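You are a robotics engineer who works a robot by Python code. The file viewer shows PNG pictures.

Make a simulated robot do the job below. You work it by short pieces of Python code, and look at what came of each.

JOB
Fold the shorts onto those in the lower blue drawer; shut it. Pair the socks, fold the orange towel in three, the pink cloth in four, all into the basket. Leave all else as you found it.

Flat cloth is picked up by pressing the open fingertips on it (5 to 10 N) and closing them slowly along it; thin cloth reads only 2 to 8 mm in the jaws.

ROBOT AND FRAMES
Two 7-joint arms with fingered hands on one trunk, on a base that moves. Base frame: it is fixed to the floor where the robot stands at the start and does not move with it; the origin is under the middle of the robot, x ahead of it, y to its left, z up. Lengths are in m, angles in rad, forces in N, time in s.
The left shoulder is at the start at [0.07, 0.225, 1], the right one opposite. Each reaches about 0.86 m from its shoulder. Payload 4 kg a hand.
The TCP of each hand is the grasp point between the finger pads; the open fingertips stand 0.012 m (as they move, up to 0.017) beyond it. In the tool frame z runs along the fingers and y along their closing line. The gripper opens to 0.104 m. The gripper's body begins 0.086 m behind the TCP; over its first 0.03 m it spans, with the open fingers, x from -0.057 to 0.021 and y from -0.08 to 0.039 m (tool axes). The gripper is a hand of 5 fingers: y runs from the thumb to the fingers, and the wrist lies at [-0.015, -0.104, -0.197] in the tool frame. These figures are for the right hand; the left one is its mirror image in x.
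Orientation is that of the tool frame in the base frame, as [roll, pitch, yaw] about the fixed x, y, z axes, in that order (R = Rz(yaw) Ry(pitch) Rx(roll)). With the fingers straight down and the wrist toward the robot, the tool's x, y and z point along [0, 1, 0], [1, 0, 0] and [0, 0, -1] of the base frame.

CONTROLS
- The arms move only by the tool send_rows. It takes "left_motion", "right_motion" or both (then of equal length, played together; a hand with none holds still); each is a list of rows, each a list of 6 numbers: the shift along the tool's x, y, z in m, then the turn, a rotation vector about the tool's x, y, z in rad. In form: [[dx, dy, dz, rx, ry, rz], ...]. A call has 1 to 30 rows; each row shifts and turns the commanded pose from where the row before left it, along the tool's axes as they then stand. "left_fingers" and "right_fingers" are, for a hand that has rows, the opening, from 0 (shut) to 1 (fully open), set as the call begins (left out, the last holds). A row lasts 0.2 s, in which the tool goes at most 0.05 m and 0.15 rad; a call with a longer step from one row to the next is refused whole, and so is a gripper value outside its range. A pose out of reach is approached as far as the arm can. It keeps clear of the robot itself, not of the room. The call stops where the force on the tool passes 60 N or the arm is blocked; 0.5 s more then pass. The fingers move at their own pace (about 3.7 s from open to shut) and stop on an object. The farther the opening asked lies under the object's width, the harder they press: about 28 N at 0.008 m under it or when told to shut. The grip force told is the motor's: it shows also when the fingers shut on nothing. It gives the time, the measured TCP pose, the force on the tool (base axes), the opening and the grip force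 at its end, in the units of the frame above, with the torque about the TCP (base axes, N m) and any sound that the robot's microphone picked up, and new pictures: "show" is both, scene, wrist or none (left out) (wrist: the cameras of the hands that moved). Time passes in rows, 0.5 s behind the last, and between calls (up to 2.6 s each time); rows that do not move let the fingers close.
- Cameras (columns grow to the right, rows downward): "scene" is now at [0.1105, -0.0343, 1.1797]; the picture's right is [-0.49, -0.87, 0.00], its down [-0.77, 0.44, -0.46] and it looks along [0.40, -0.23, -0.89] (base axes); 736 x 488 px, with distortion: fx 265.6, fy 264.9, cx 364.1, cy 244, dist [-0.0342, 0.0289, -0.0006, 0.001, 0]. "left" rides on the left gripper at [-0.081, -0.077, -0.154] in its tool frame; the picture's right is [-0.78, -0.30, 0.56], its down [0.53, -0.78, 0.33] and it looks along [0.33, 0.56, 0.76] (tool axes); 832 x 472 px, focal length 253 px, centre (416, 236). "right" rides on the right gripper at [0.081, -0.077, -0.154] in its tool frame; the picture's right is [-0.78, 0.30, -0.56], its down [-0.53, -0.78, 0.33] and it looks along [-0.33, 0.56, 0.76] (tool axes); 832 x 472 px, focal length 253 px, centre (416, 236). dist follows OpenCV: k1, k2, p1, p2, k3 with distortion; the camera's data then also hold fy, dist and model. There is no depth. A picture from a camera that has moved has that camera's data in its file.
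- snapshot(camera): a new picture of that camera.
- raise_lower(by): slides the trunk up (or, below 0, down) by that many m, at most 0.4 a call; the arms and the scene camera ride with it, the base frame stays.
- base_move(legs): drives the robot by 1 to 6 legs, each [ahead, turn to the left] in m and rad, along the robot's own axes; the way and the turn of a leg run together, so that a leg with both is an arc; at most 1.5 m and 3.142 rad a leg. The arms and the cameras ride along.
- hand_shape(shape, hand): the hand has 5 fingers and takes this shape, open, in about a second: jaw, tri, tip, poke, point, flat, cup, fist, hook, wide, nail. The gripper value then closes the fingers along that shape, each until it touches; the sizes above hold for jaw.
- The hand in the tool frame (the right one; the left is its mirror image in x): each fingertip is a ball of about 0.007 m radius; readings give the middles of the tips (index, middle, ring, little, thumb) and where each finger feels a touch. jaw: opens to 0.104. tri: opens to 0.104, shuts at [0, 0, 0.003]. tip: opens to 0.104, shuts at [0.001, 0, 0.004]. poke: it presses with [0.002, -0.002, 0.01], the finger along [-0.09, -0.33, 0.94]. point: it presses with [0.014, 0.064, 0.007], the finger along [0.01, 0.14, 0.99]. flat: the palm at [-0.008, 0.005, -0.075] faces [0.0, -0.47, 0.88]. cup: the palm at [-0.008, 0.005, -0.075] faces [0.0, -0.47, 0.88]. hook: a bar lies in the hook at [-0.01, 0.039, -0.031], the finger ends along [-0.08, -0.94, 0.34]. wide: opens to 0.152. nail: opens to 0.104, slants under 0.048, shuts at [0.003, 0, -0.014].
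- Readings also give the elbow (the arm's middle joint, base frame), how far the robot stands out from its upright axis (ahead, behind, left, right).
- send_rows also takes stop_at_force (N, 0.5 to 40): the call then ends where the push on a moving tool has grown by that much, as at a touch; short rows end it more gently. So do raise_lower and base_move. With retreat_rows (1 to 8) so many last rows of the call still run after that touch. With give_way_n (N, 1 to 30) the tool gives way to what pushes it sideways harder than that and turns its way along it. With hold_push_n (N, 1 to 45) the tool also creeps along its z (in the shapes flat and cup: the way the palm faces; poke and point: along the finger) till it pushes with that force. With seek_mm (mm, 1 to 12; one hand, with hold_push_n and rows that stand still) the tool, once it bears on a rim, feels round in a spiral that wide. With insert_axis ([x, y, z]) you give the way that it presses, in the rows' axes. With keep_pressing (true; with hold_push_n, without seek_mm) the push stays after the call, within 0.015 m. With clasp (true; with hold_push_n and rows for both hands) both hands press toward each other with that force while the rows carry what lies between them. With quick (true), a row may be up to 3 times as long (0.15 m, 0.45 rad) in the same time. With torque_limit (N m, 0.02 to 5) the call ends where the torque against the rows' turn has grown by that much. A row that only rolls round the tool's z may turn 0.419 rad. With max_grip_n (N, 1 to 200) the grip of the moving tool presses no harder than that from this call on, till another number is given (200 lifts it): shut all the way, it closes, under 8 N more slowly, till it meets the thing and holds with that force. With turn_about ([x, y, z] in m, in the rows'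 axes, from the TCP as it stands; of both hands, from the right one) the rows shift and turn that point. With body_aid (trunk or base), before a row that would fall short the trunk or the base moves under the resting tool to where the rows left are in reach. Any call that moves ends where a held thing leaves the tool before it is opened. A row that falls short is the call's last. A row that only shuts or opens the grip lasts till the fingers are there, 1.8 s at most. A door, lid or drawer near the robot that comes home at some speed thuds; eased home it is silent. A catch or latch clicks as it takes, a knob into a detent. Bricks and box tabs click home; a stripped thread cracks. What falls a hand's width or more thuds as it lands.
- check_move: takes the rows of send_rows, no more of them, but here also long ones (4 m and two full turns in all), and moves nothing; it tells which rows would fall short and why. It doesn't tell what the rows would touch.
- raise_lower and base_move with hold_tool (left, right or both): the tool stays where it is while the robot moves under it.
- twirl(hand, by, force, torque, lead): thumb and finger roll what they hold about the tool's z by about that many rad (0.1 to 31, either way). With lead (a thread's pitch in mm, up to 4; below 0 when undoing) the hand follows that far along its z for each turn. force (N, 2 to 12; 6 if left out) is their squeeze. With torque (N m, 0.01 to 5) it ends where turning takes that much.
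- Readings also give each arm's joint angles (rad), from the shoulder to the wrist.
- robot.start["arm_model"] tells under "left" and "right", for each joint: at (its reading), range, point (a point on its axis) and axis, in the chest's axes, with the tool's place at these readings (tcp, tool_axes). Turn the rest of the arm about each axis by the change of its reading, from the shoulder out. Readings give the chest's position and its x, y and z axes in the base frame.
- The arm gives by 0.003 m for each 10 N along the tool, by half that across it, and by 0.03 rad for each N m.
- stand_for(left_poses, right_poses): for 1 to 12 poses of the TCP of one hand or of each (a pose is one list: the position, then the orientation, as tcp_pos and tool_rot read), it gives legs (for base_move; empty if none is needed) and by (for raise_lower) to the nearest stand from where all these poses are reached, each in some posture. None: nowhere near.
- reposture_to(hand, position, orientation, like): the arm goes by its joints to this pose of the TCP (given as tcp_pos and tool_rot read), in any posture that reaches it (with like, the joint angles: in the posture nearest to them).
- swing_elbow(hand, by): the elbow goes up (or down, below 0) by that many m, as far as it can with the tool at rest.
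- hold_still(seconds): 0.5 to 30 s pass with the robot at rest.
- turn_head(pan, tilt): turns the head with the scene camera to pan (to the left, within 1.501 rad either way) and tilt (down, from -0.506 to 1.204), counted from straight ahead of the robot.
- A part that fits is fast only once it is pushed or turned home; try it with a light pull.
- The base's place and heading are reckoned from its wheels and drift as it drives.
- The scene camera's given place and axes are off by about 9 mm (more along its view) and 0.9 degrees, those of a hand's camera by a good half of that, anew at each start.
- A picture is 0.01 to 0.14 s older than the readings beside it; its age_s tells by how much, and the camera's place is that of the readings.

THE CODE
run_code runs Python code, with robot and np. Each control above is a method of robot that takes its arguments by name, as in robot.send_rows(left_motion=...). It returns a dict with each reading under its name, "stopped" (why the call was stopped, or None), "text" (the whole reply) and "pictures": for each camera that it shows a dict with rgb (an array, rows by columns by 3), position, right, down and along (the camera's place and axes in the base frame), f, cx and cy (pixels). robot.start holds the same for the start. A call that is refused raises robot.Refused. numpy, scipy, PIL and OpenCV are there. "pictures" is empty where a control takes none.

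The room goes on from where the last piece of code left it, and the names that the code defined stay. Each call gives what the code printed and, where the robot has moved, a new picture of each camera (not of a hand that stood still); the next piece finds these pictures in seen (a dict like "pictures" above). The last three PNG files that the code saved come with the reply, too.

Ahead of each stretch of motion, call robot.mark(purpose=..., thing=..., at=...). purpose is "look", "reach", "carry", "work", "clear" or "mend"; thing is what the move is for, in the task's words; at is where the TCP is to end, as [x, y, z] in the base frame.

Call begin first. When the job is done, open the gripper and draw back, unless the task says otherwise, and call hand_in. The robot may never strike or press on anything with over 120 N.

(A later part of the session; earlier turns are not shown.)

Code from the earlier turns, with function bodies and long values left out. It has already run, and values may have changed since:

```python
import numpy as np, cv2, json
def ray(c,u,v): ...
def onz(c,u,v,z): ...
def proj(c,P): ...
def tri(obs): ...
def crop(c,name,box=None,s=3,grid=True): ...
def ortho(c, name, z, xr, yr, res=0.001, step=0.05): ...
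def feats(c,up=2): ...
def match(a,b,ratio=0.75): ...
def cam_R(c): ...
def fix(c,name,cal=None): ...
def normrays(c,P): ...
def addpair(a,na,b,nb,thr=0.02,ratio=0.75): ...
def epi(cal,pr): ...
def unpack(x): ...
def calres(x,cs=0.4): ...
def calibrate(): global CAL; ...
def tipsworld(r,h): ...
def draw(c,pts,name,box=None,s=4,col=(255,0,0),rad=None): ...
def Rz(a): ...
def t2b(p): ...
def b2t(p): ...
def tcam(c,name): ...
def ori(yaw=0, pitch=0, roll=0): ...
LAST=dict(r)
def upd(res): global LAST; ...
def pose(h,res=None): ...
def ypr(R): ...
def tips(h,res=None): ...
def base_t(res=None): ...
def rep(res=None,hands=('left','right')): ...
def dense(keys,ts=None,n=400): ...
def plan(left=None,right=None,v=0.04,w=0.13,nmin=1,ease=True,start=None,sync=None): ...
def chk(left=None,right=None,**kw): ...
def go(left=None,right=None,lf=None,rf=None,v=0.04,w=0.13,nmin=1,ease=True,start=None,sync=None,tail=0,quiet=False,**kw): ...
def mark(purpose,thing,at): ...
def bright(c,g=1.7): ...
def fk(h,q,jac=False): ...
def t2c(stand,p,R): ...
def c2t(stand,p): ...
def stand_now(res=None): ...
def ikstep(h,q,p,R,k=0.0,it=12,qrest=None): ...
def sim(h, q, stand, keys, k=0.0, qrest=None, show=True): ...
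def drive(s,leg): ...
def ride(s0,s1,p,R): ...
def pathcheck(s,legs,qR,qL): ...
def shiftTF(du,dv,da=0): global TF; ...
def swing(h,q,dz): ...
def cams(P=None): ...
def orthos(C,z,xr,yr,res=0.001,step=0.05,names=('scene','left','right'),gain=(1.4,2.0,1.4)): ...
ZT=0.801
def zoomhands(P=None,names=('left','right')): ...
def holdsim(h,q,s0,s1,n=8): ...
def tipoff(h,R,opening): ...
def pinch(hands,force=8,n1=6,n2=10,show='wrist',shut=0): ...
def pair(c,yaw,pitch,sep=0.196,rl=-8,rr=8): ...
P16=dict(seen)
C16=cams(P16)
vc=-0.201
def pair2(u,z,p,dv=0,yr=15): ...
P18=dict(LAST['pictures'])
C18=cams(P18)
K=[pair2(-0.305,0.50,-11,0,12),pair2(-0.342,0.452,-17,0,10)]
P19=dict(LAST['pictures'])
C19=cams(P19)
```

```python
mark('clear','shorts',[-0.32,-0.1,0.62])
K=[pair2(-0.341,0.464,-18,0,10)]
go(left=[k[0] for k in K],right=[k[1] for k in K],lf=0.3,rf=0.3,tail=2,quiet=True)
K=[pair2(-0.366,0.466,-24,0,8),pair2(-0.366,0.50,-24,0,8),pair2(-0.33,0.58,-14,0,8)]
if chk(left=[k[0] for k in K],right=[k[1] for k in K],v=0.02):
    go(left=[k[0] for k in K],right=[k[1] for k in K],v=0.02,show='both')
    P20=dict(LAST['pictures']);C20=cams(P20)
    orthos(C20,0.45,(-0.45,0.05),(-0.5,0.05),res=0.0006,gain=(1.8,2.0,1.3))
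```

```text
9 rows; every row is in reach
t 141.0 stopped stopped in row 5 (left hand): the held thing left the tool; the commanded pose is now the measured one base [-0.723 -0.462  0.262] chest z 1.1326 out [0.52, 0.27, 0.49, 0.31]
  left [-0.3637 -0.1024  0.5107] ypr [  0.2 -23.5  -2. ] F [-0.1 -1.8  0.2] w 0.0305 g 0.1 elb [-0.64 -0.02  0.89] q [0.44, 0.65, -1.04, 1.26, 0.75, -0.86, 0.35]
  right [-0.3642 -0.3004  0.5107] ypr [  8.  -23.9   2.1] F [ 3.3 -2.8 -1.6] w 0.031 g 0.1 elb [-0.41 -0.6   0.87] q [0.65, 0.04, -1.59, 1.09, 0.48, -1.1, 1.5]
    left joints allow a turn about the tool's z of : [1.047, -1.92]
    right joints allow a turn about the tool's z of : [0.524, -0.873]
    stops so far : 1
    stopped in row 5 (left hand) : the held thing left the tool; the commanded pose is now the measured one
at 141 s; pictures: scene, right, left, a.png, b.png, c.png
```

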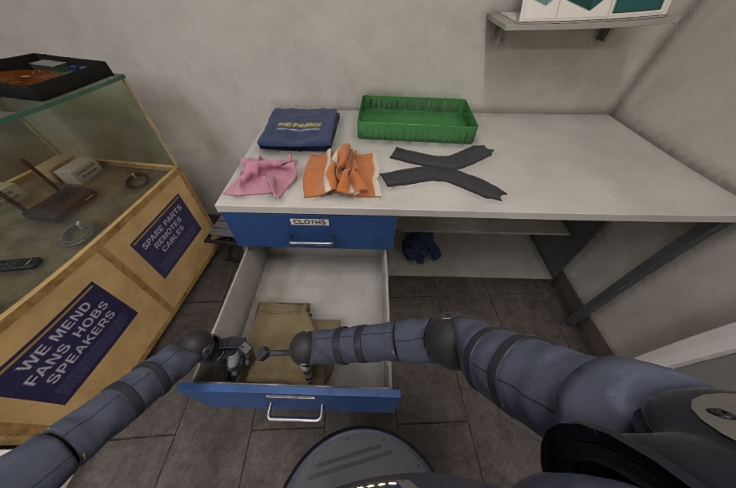

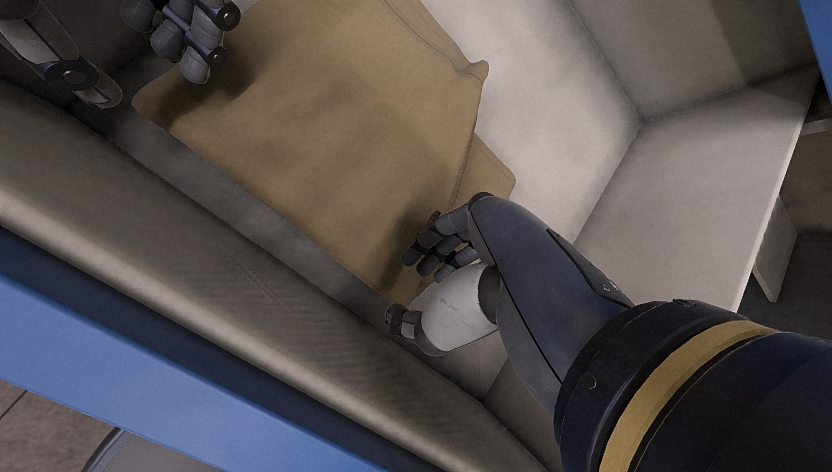

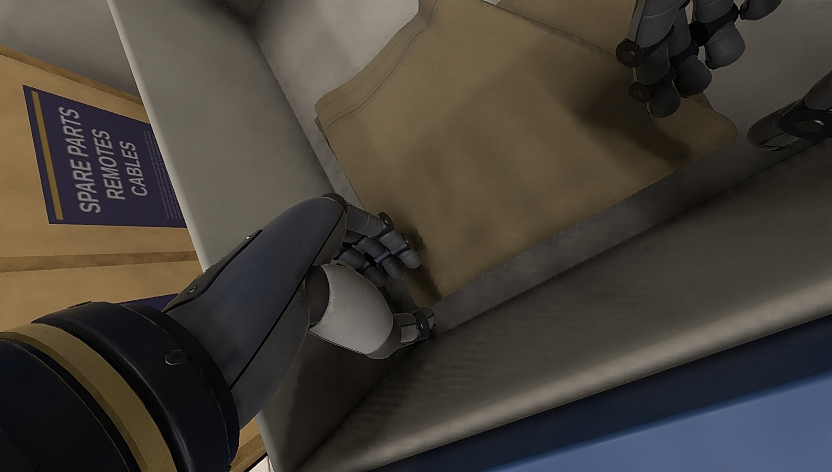

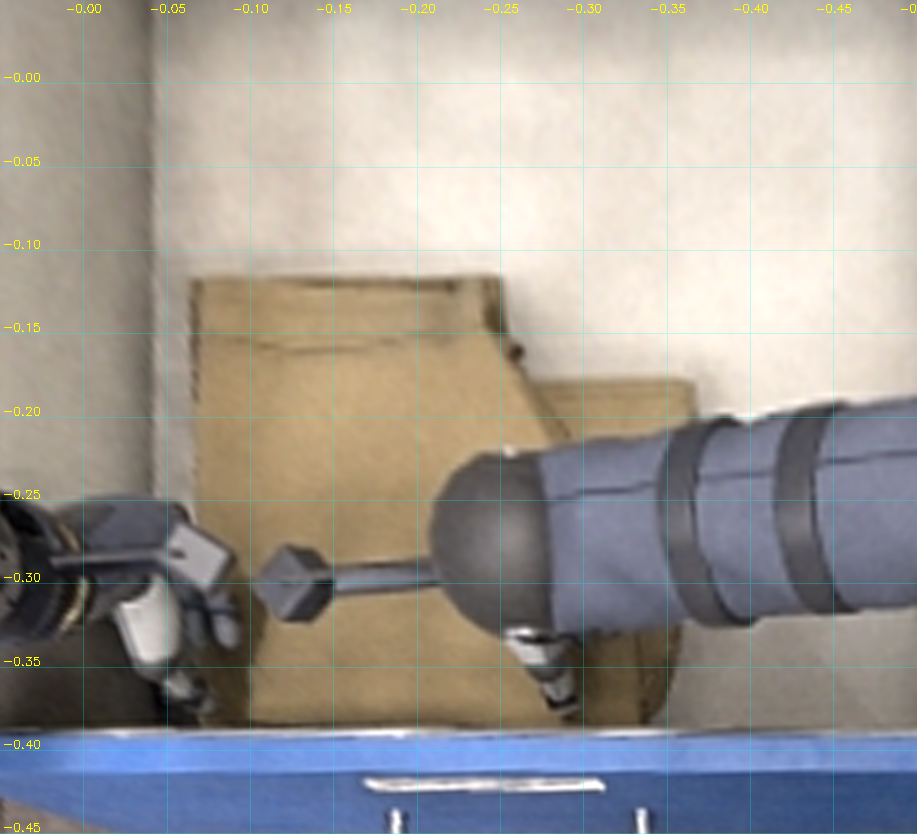

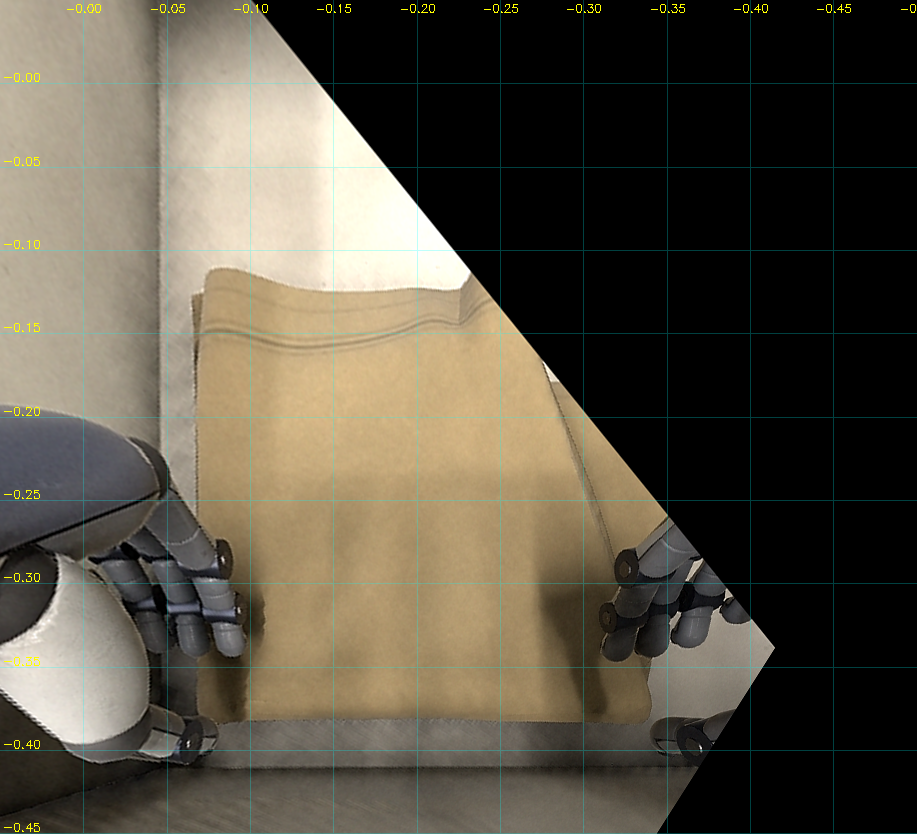

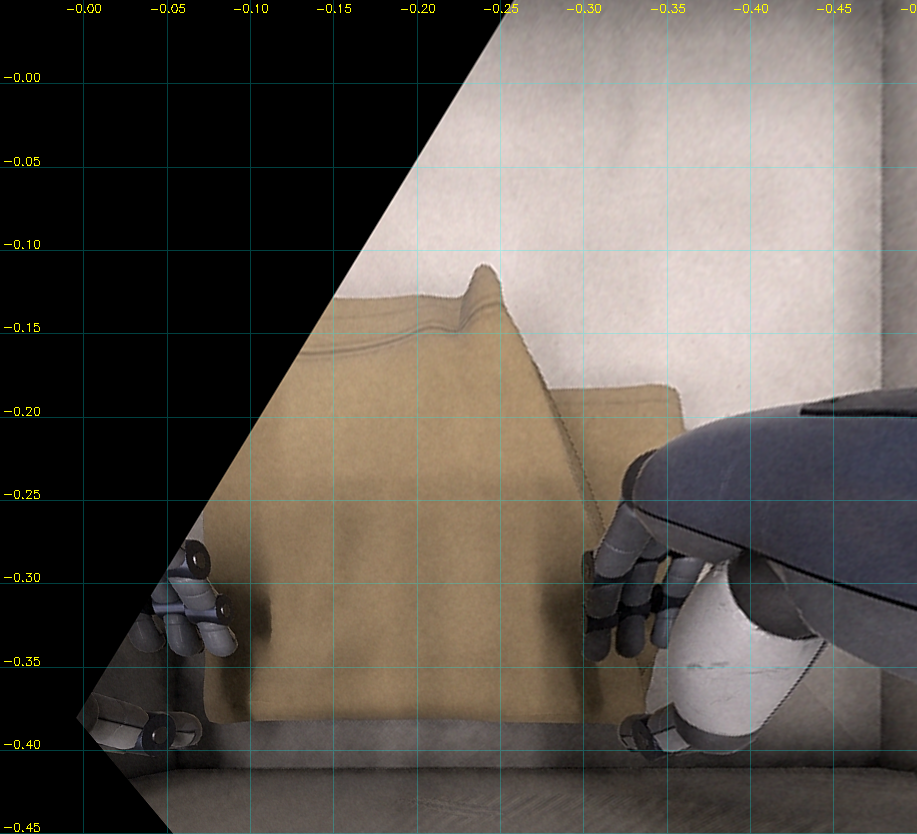

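```python
sn=stand_now();hd=np.degrees(sn[2])
pathL=[([-0.355,-0.105,0.60],ori(0,-15,0)),([-0.39,-0.13,0.675],ori(0,5,0)),([-0.485,-0.18,0.66],ori(0,25,0)),([-0.50,-0.195,0.585],ori(0,35,0)),([-0.47,-0.195,0.572],ori(0,35,0))]
pathR=[([-0.35,-0.31,0.60],ori(8,-15,0)),([-0.30,-0.37,0.72],ori(12,0,0)),([-0.22,-0.48,0.85],ori(15,10,0)),(c2t(sn,[0.55,-0.2,-0.2]),ori(hd,10,0))]
o=sim('right',LAST['right_joint angles'],sn,[pose('right')]+pathR);o2=sim('left',LAST['left_joint angles'],sn,[pose('left')]+pathL)
mark('reach','lower blue drawer front',pathL[-1][0])
if chk(left=pathL,right=pathR):
    go(left=pathL,right=pathR,show='both')
    P21=dict(LAST['pictures']);C21=cams(P21)
    crop(bright(P21['scene'],1.8),'a.png',(190,230,410,420),s=5)
```

```text
right end q [1.32, 0.98, -1.35, 2.14, 0.7, -1.32, 1.21] elbow [-0.34 -0.86  1.09] max err 0.0 0.0 elbow v [-0.86 -0.6 ] zmin 0.87
left end q [-0.51, 0.61, -0.59, 1.65, -2.03, -0.52, 2.42] elbow [-0.88 -0.09  0.88] max err 0.0 0.0 elbow v [-0.09  0.05] zmin 0.88
16 rows; every row is in reach
t 145.6 stopped None base [-0.723 -0.462  0.262] chest z 1.1325 out [0.6, 0.27, 0.49, 0.56]
  left [-0.4736 -0.1947  0.5714] ypr [-0.  35.   0.3] F [-8.6  3.3 -0.4] w 0.0312 g 0.2 elb [-0.88 -0.08  0.88] q [-0.5, 0.63, -0.63, 1.65, -1.98, -0.56, 2.39]
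  right [-0.1406 -0.5126  0.932 ] ypr [15.1 10.2  0. ] F [-1.5 -1.5 -0.2] w 0.032 g 0.1 elb [-0.34 -0.86  1.08] q [1.3, 0.98, -1.33, 2.14, 0.69, -1.32, 1.2]
    left_touch : [None, [0.0107, 0.0408, -0.0023], None, None, None]
    left joints allow a turn about the tool's z of : [4.712, -1.745]
    right joints allow a turn about the tool's z of : [1.92, -3.84]
    stops so far : 1
at 146 s; pictures: scene, right, left, a.png
```

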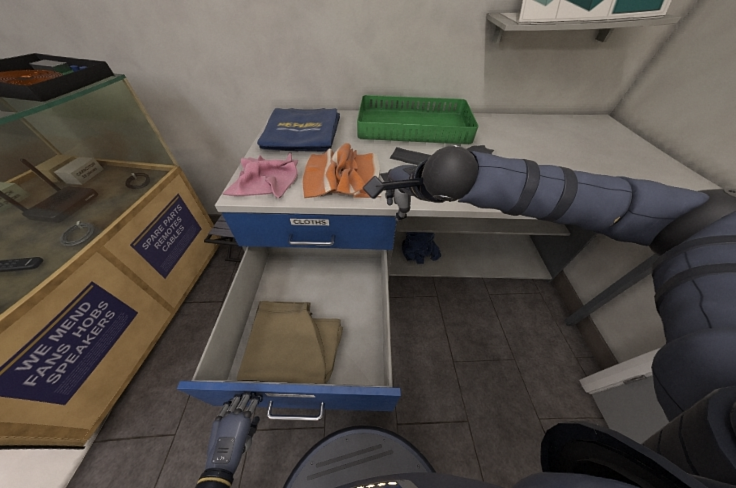

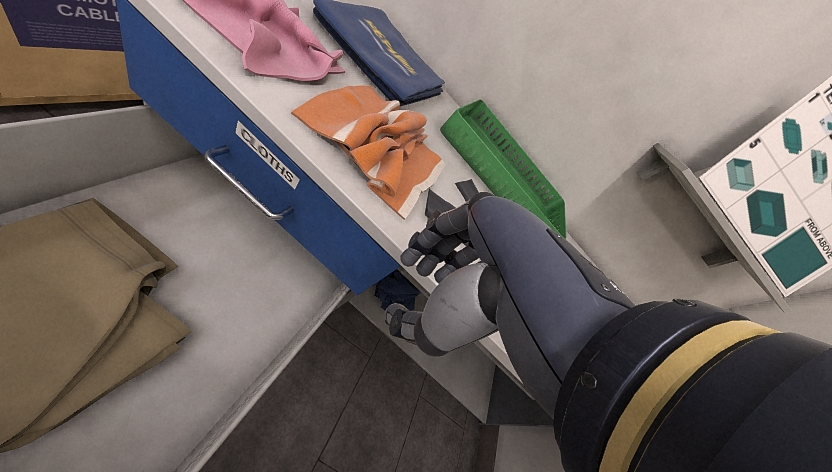

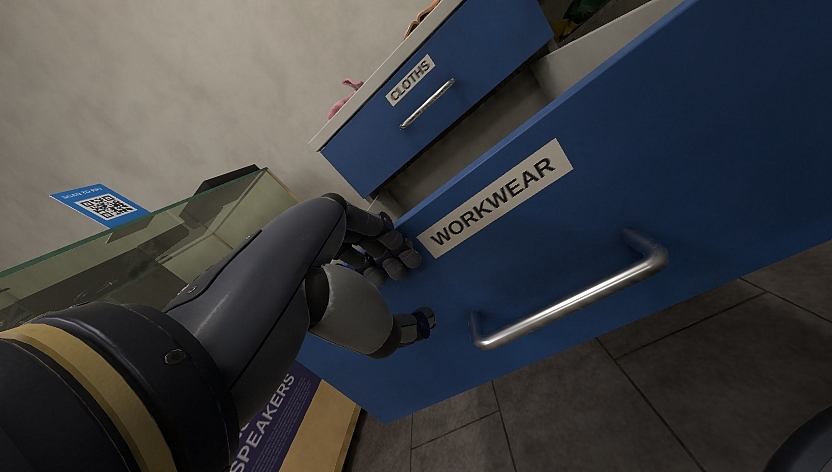

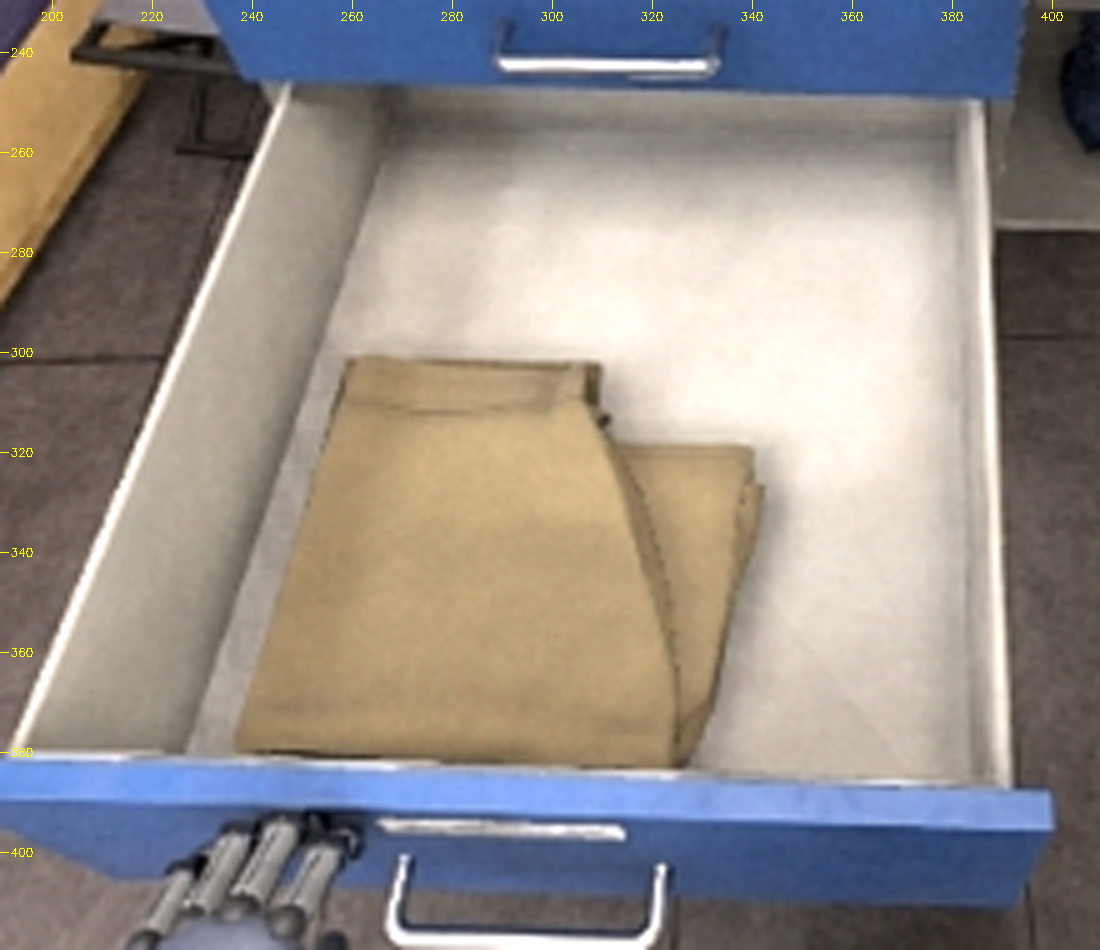

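```python
mark('work','lower blue drawer',[-0.02,-0.17,0.572])
upd(robot.base_move(legs=[[0.16,0]]));rep(hands=['left'])
p,R=pose('left')
t1_=[([-0.05,p[1],0.572],ori(0,35,0))]
if chk(left=t1_+[([-0.01,p[1],0.572],ori(0,35,0))],v=0.03):
    go(left=t1_,v=0.03)
    go(left=[([-0.005,p[1],0.572],ori(0,35,0))],v=0.005,ease=False,stop_at_force=14,show='both')
```

```text
t 151.5 stopped None base [-0.575 -0.423  0.269] chest z 1.1325 out [0.6, 0.27, 0.49, 0.56]
  left [-0.324  -0.1569  0.5707] ypr [-0.6 34.7  0.4] F [-8.  -4.4 -0.8] w 0.0323 g 0.0 elb [-0.73 -0.04  0.88] q [-0.5, 0.63, -0.64, 1.65, -1.98, -0.55, 2.39]
    left_touch : [None, [0.0113, 0.0436, -0.0023], None, None, None]
    stops so far : 1
12 rows; every row is in reach
t 154.0 stopped None base [-0.575 -0.423  0.269] chest z 1.1324 out [0.61, 0.27, 0.37, 0.56]
  left [-0.0526 -0.1565  0.571 ] ypr [ 0.1 35.1  0.2] F [-8.4  1.  -2.7] w 0.032 g 0.2 elb [-0.53 -0.1   0.81] q [0.13, 0.24, -0.56, 1.15, -1.83, -0.18, 2.19]
    left_touch : [None, [0.0116, 0.0423, -0.0019], None, None, None]
    left joints allow a turn about the tool's z of : [1.745, -0.524]
    stops so far : 1
t 156.3 stopped stopped in row 9 (left hand): the force on the tool changed by as much as was asked; the commanded pose now lies on the row's line, as far along as the tool got base [-0.575 -0.423  0.267] chest z 1.1324 out [0.64, 0.27, 0.37, 0.56]
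  left [-0.0264 -0.1568  0.5706] ypr [ 0.5 35.5 -0.1] F [-13.2  -0.7  -1.2] w 0.0318 g 0.1 elb [-0.49 -0.1   0.82] q [0.24, 0.24, -0.65, 1.04, -1.84, -0.23, 2.28]
    left_touch : [None, [0.0108, 0.0426, -0.0014], None, None, None]
    left joints allow a turn about the tool's z of : [1.396, -0.698]
    heard : thud
    stops so far : 1
    stopped in row 9 (left hand) : the force on the tool changed by as much as was asked; the commanded pose now lies on the row's line, as far along as the tool got
at 156 s; pictures: scene, right, left
```

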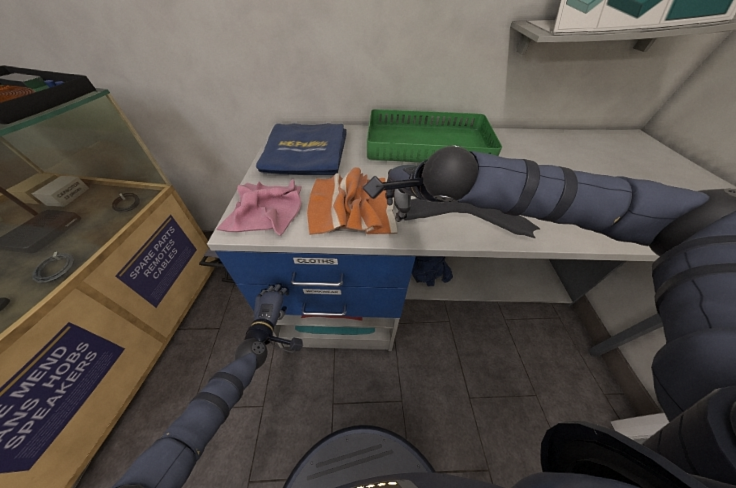

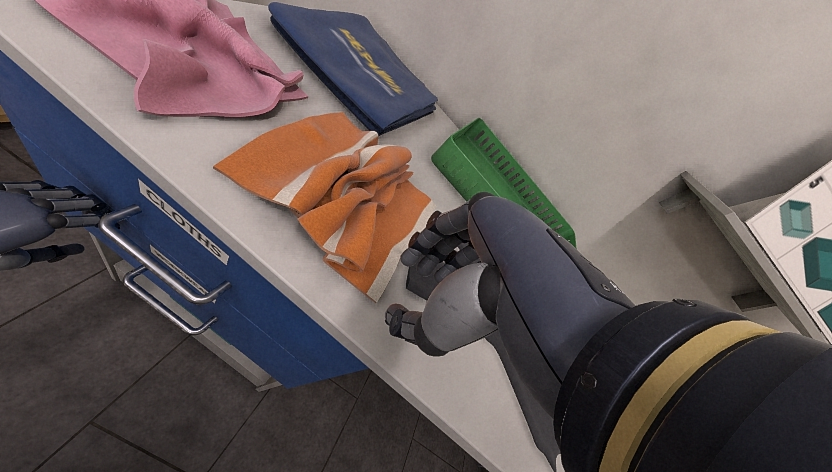

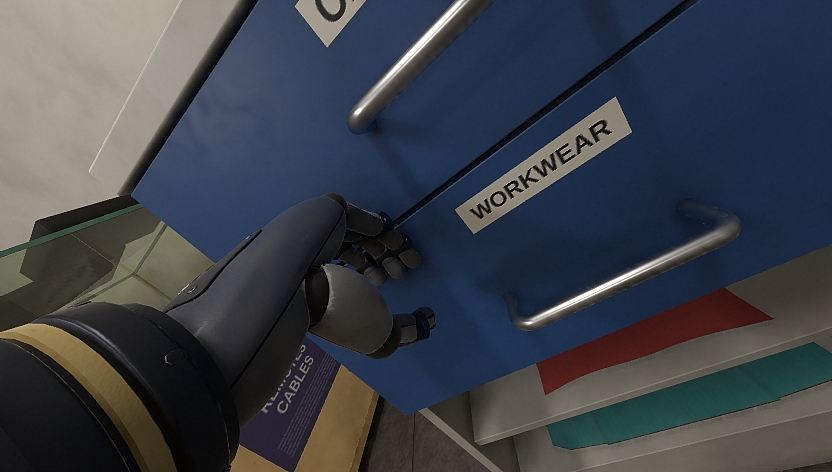

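```python
P22=dict(LAST['pictures']);C22=cams(P22)
crop(bright(P22['right'],1.7),'a.png',(80,160,400,420),s=4)
ortho(bright(C22['scene'],1.4),'b.png',ZT+0.003,(-0.05,0.75),(-1.05,0.05),res=0.0008,step=0.05)
s=C22['scene'];s16=C16['scene'];s18=C18['scene']
print('basket rim',[np.round(tri([(s16,*a),(s,*b)])[0],3) for a,b in (((360,156),(371,110)),((450,159),(486,113)),((456,191),(502,146)),((357,187),(367,141)))])
crop(bright(P16['scene'],1.5),'c.png',(260,140,500,280),s=5)
```

```text
Traceback (most recent call last):
  File "code61", line 3, in <module>
    crop(bright(P22['right'],1.7),'a.png',(80,160,400,420),s=4)
                ~~~^^^^^^^^^
KeyError: 'right'
at 156 s; pictures: none, as the robot has not moved
```

```python
def snap(names=('scene','left','right')):
    out={}
    for n in names:
        r_=robot.snapshot(camera=n);out[n]=r_['pictures'][n]
    return out
print(list(seen.keys()))
P22=dict(seen) if len(seen)==3 else snap()
C22=cams(P22)
crop(bright(P22['right'],1.7),'a.png',(80,160,400,420),s=4)
ortho(bright(C22['scene'],1.4),'b.png',ZT+0.003,(-0.05,0.75),(-1.05,0.05),res=0.0008,step=0.05)
s=C22['scene'];s16=C16['scene'];s18=C18['scene']
print('basket rim',[np.round(tri([(s16,*a),(s,*b)])[0],3) for a,b in (((360,156),(371,110)),((450,159),(486,113)),((456,191),(502,146)),((357,187),(367,141)))])
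crop(bright(P16['scene'],1.5),'c.png',(260,140,500,280),s=5)
```

```text
['scene', 'right', 'left']
basket rim [array([ 0.686, -0.41 ,  0.871]), array([ 0.677, -0.878,  0.872]), array([ 0.391, -0.847,  0.882]), array([ 0.401, -0.402,  0.883])]
at 156 s; pictures: a.png, b.png, c.png
```

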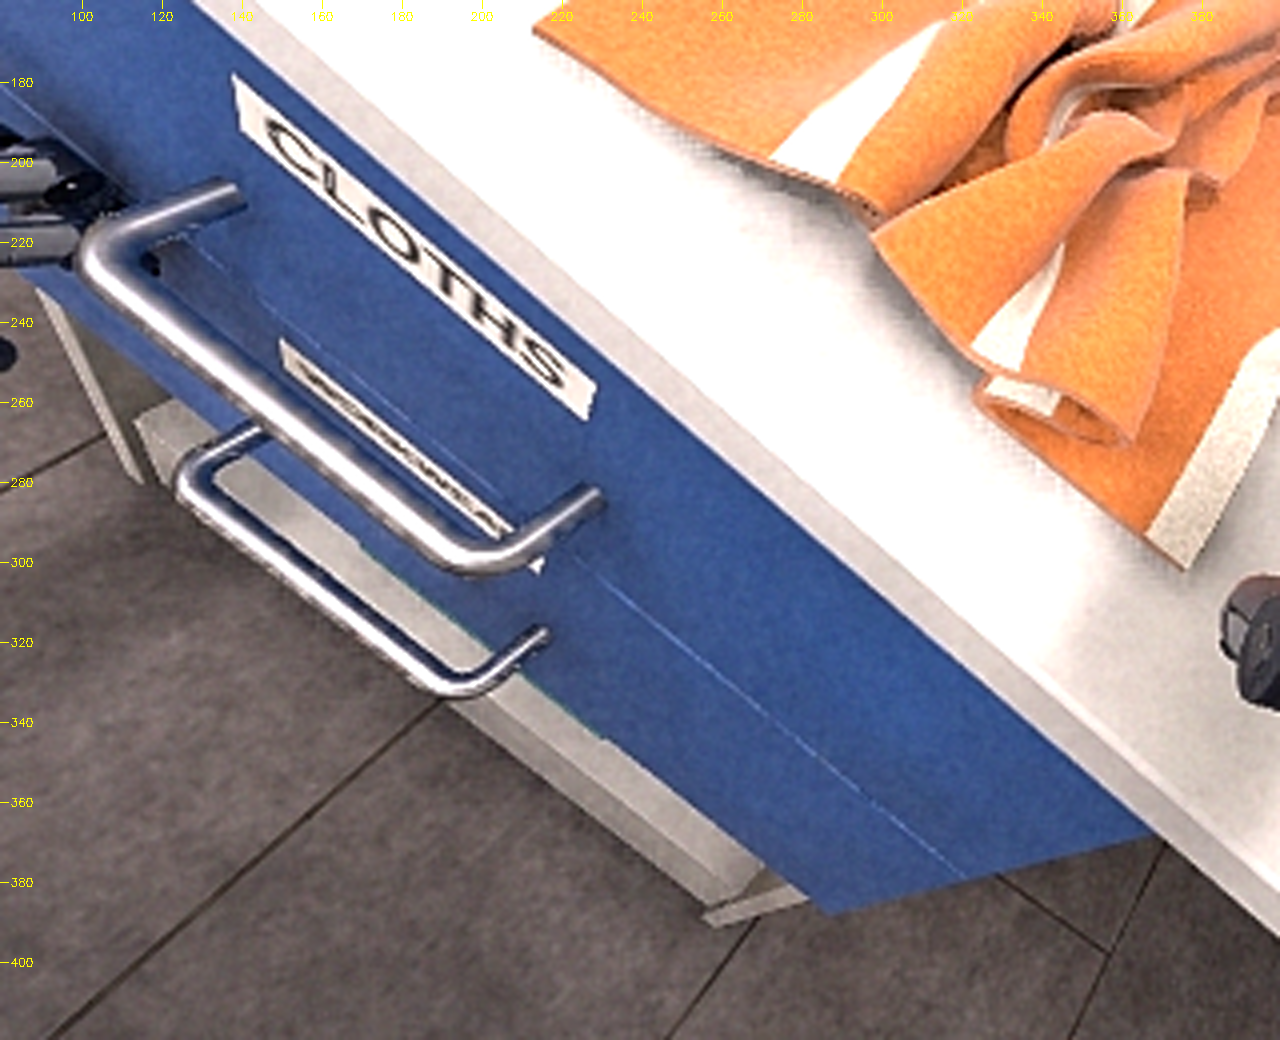

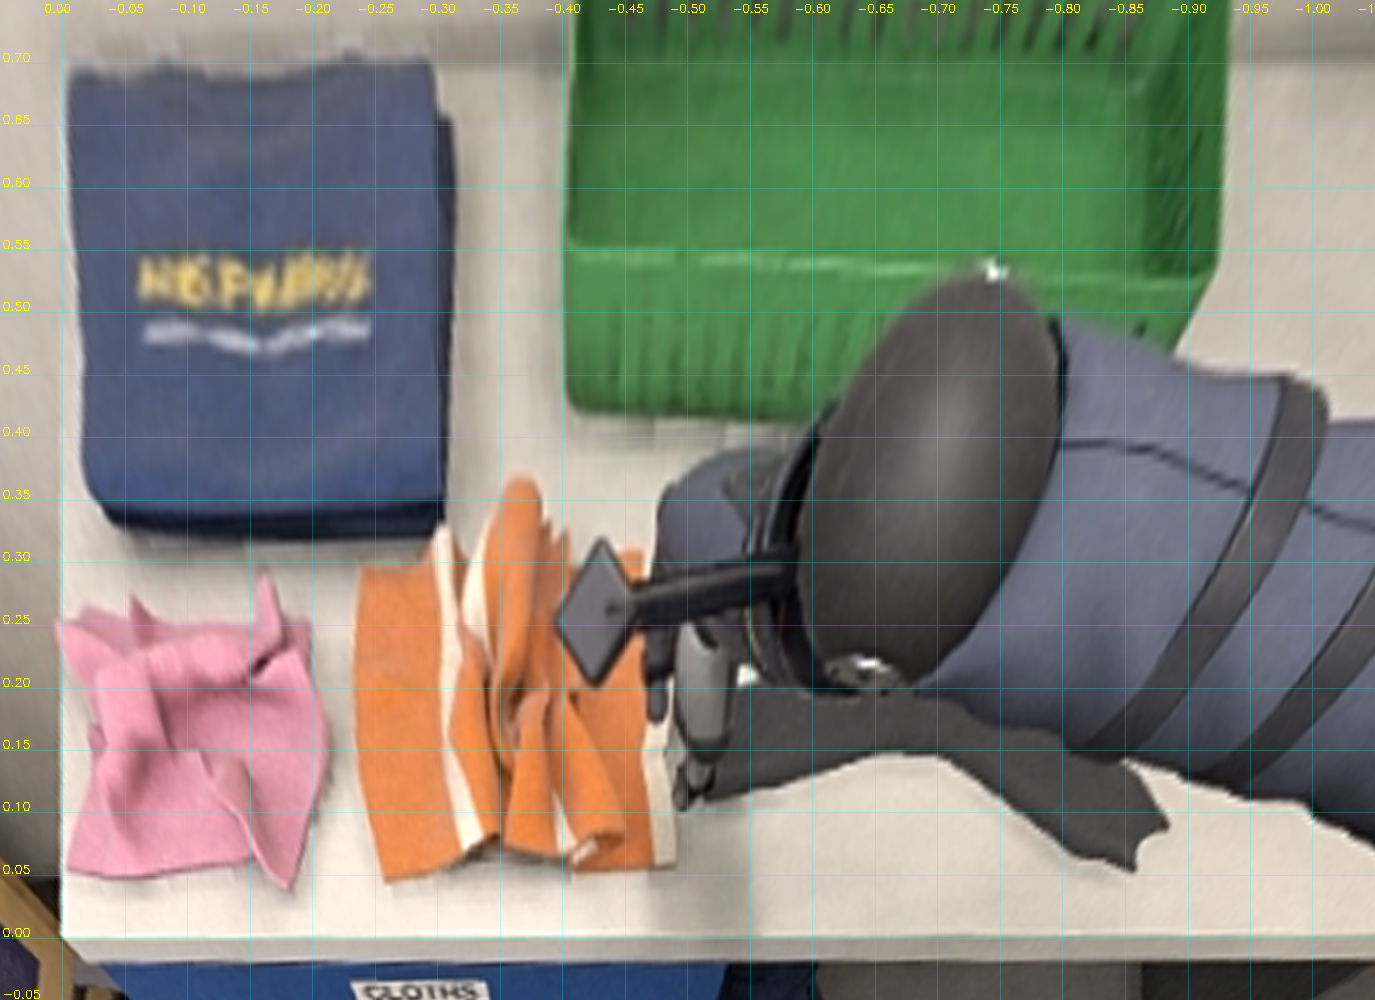

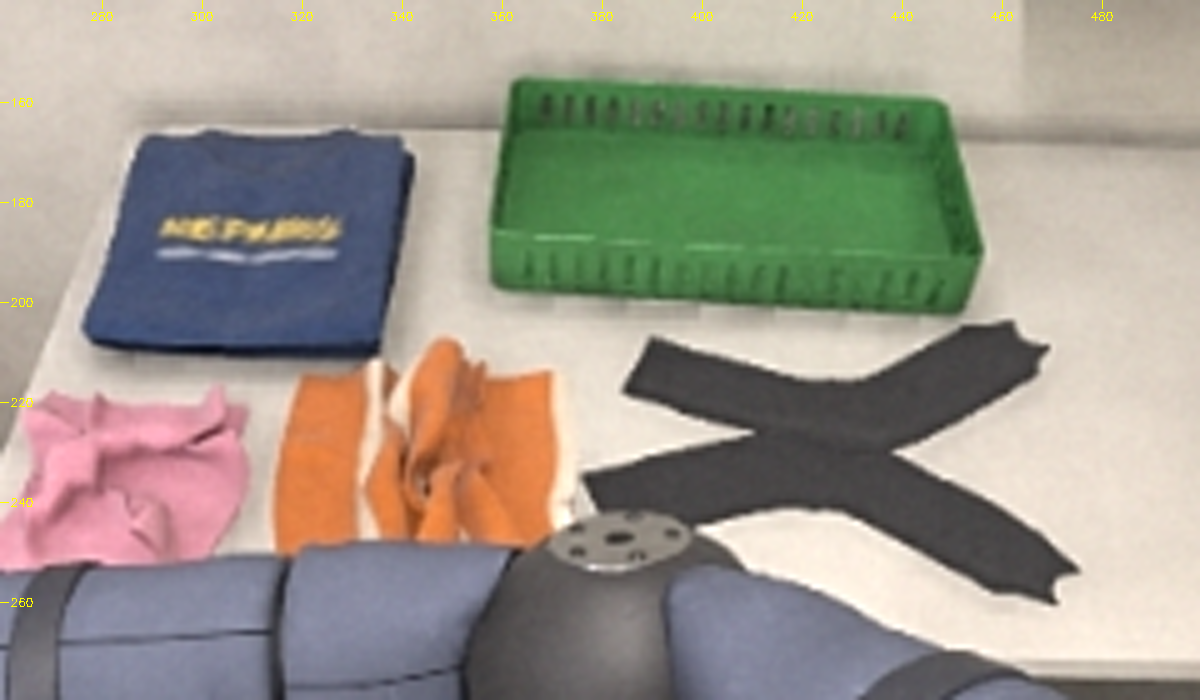

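```python
sn=stand_now();hd=np.degrees(sn[2]);p,R=pose('left')
pathL=[(p+[-0.07,0.0,0.01],ori(0,35,0)),([-0.14,-0.12,0.70],ori(5,25,0)),([-0.13,-0.09,0.85],ori(10,15,0)),(c2t(sn,[0.58,0.19,-0.2]),ori(hd,8,0))]
o2=sim('left',LAST['left_joint angles'],sn,[pose('left')]+pathL)
mark('clear','lower blue drawer',pathL[-1][0])
if chk(left=pathL):
    go(left=pathL,lf=0.42)
    legs=[[0,-1.55],[0.245,0],[0.18,1.283]]
    mark('reach','socks',[0.2,-0.57,0.93])
    upd(robot.base_move(legs=legs));rep()
    upd(robot.turn_head(pan=0,tilt=0.85))
```

```text
left end q [0.39, 0.04, 0.11, 2.04, -2.86, 1.65, 3.0] elbow [-0.43 -0.13  0.84] max err 0.058 0.36 elbow v [-0.31 -0.1 ] zmin 0.8
14 rows; every row is in reach
t 160.0 stopped None base [-0.575 -0.423  0.269] chest z 1.1323 out [0.65, 0.27, 0.51, 0.56]
  left [-0.0563 -0.0868  0.9351] ypr [14.7  7.3  0.1] F [ 1.  -1.6 -0.3] w 0.045 g 0.1 elb [-0.41  0.07  0.99] q [0.92, 0.7, -0.78, 1.96, 0.59, -1.54, 0.84]
    left joints allow a turn about the tool's z of : [3.665, -0.698]
    stops so far : 1
t 168.7 stopped None base [-0.386 -0.756 -0.036] chest z 1.1323 out [0.65, 0.27, 0.51, 0.56]
  left [ 0.2115 -0.5869  0.9352] ypr [-2.2  7.4  0.2] F [ 0.  -0.5 -0.1] w 0.045 g 0.1 elb [-0.08 -0.34  0.99] q [0.92, 0.7, -0.78, 1.96, 0.59, -1.54, 0.83]
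  right [ 0.162  -0.9742  0.931 ] ypr [-1.9 10.2  0. ] F [-1.9 -0.9 -0.4] w 0.032 g 0.1 elb [-0.13 -1.25  1.08] q [1.29, 0.97, -1.33, 2.14, 0.69, -1.32, 1.2]
    stops so far : 1
at 170 s; pictures: scene, right, left
```

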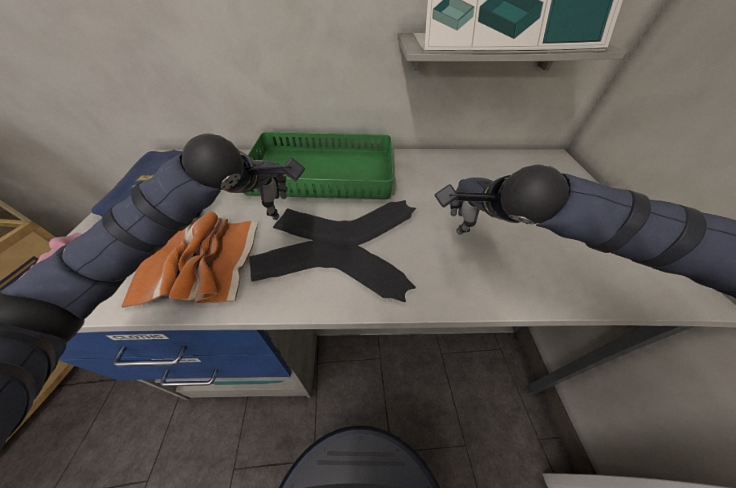

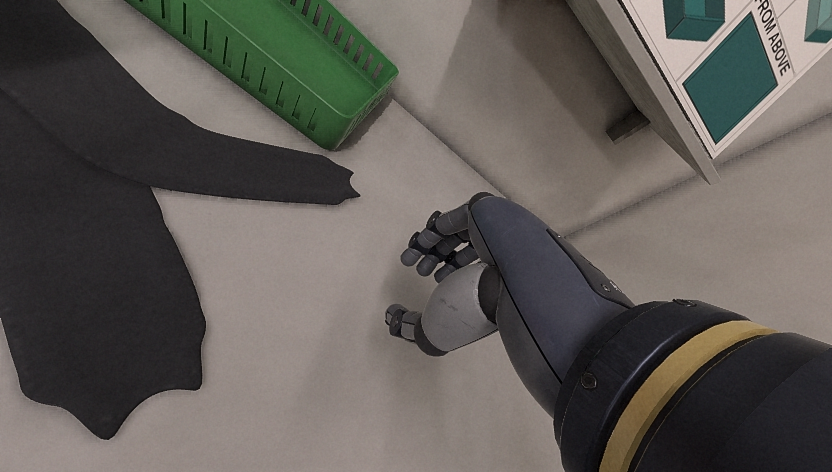

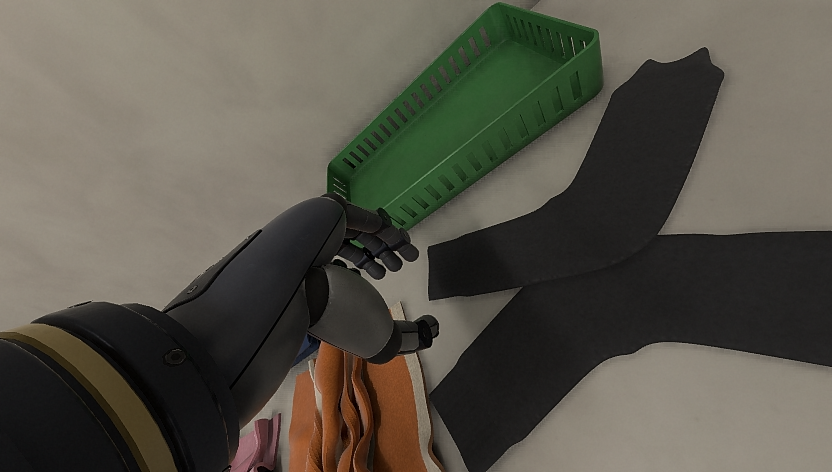

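```python
P23=dict(seen);C23=cams(P23);s=C23['scene']
e1,e2=onz(s,200,324.6,ZT),onz(s,600,321.5,ZT);print('edge',e1,e2,'far right corner',onz(s,566.5,149,ZT))
orthos(C23,0.805,(-0.05,0.48),(-1.0,-0.4),res=0.0005,gain=(1.7,2.6,1.8))
```

```text
edge [-0.00465549 -0.43819423  0.801     ] [-0.00912509 -1.26215277  0.801     ] far right corner [ 0.69073273 -1.56550422  0.801     ]
at 170 s; pictures: a.png, b.png, c.png
```

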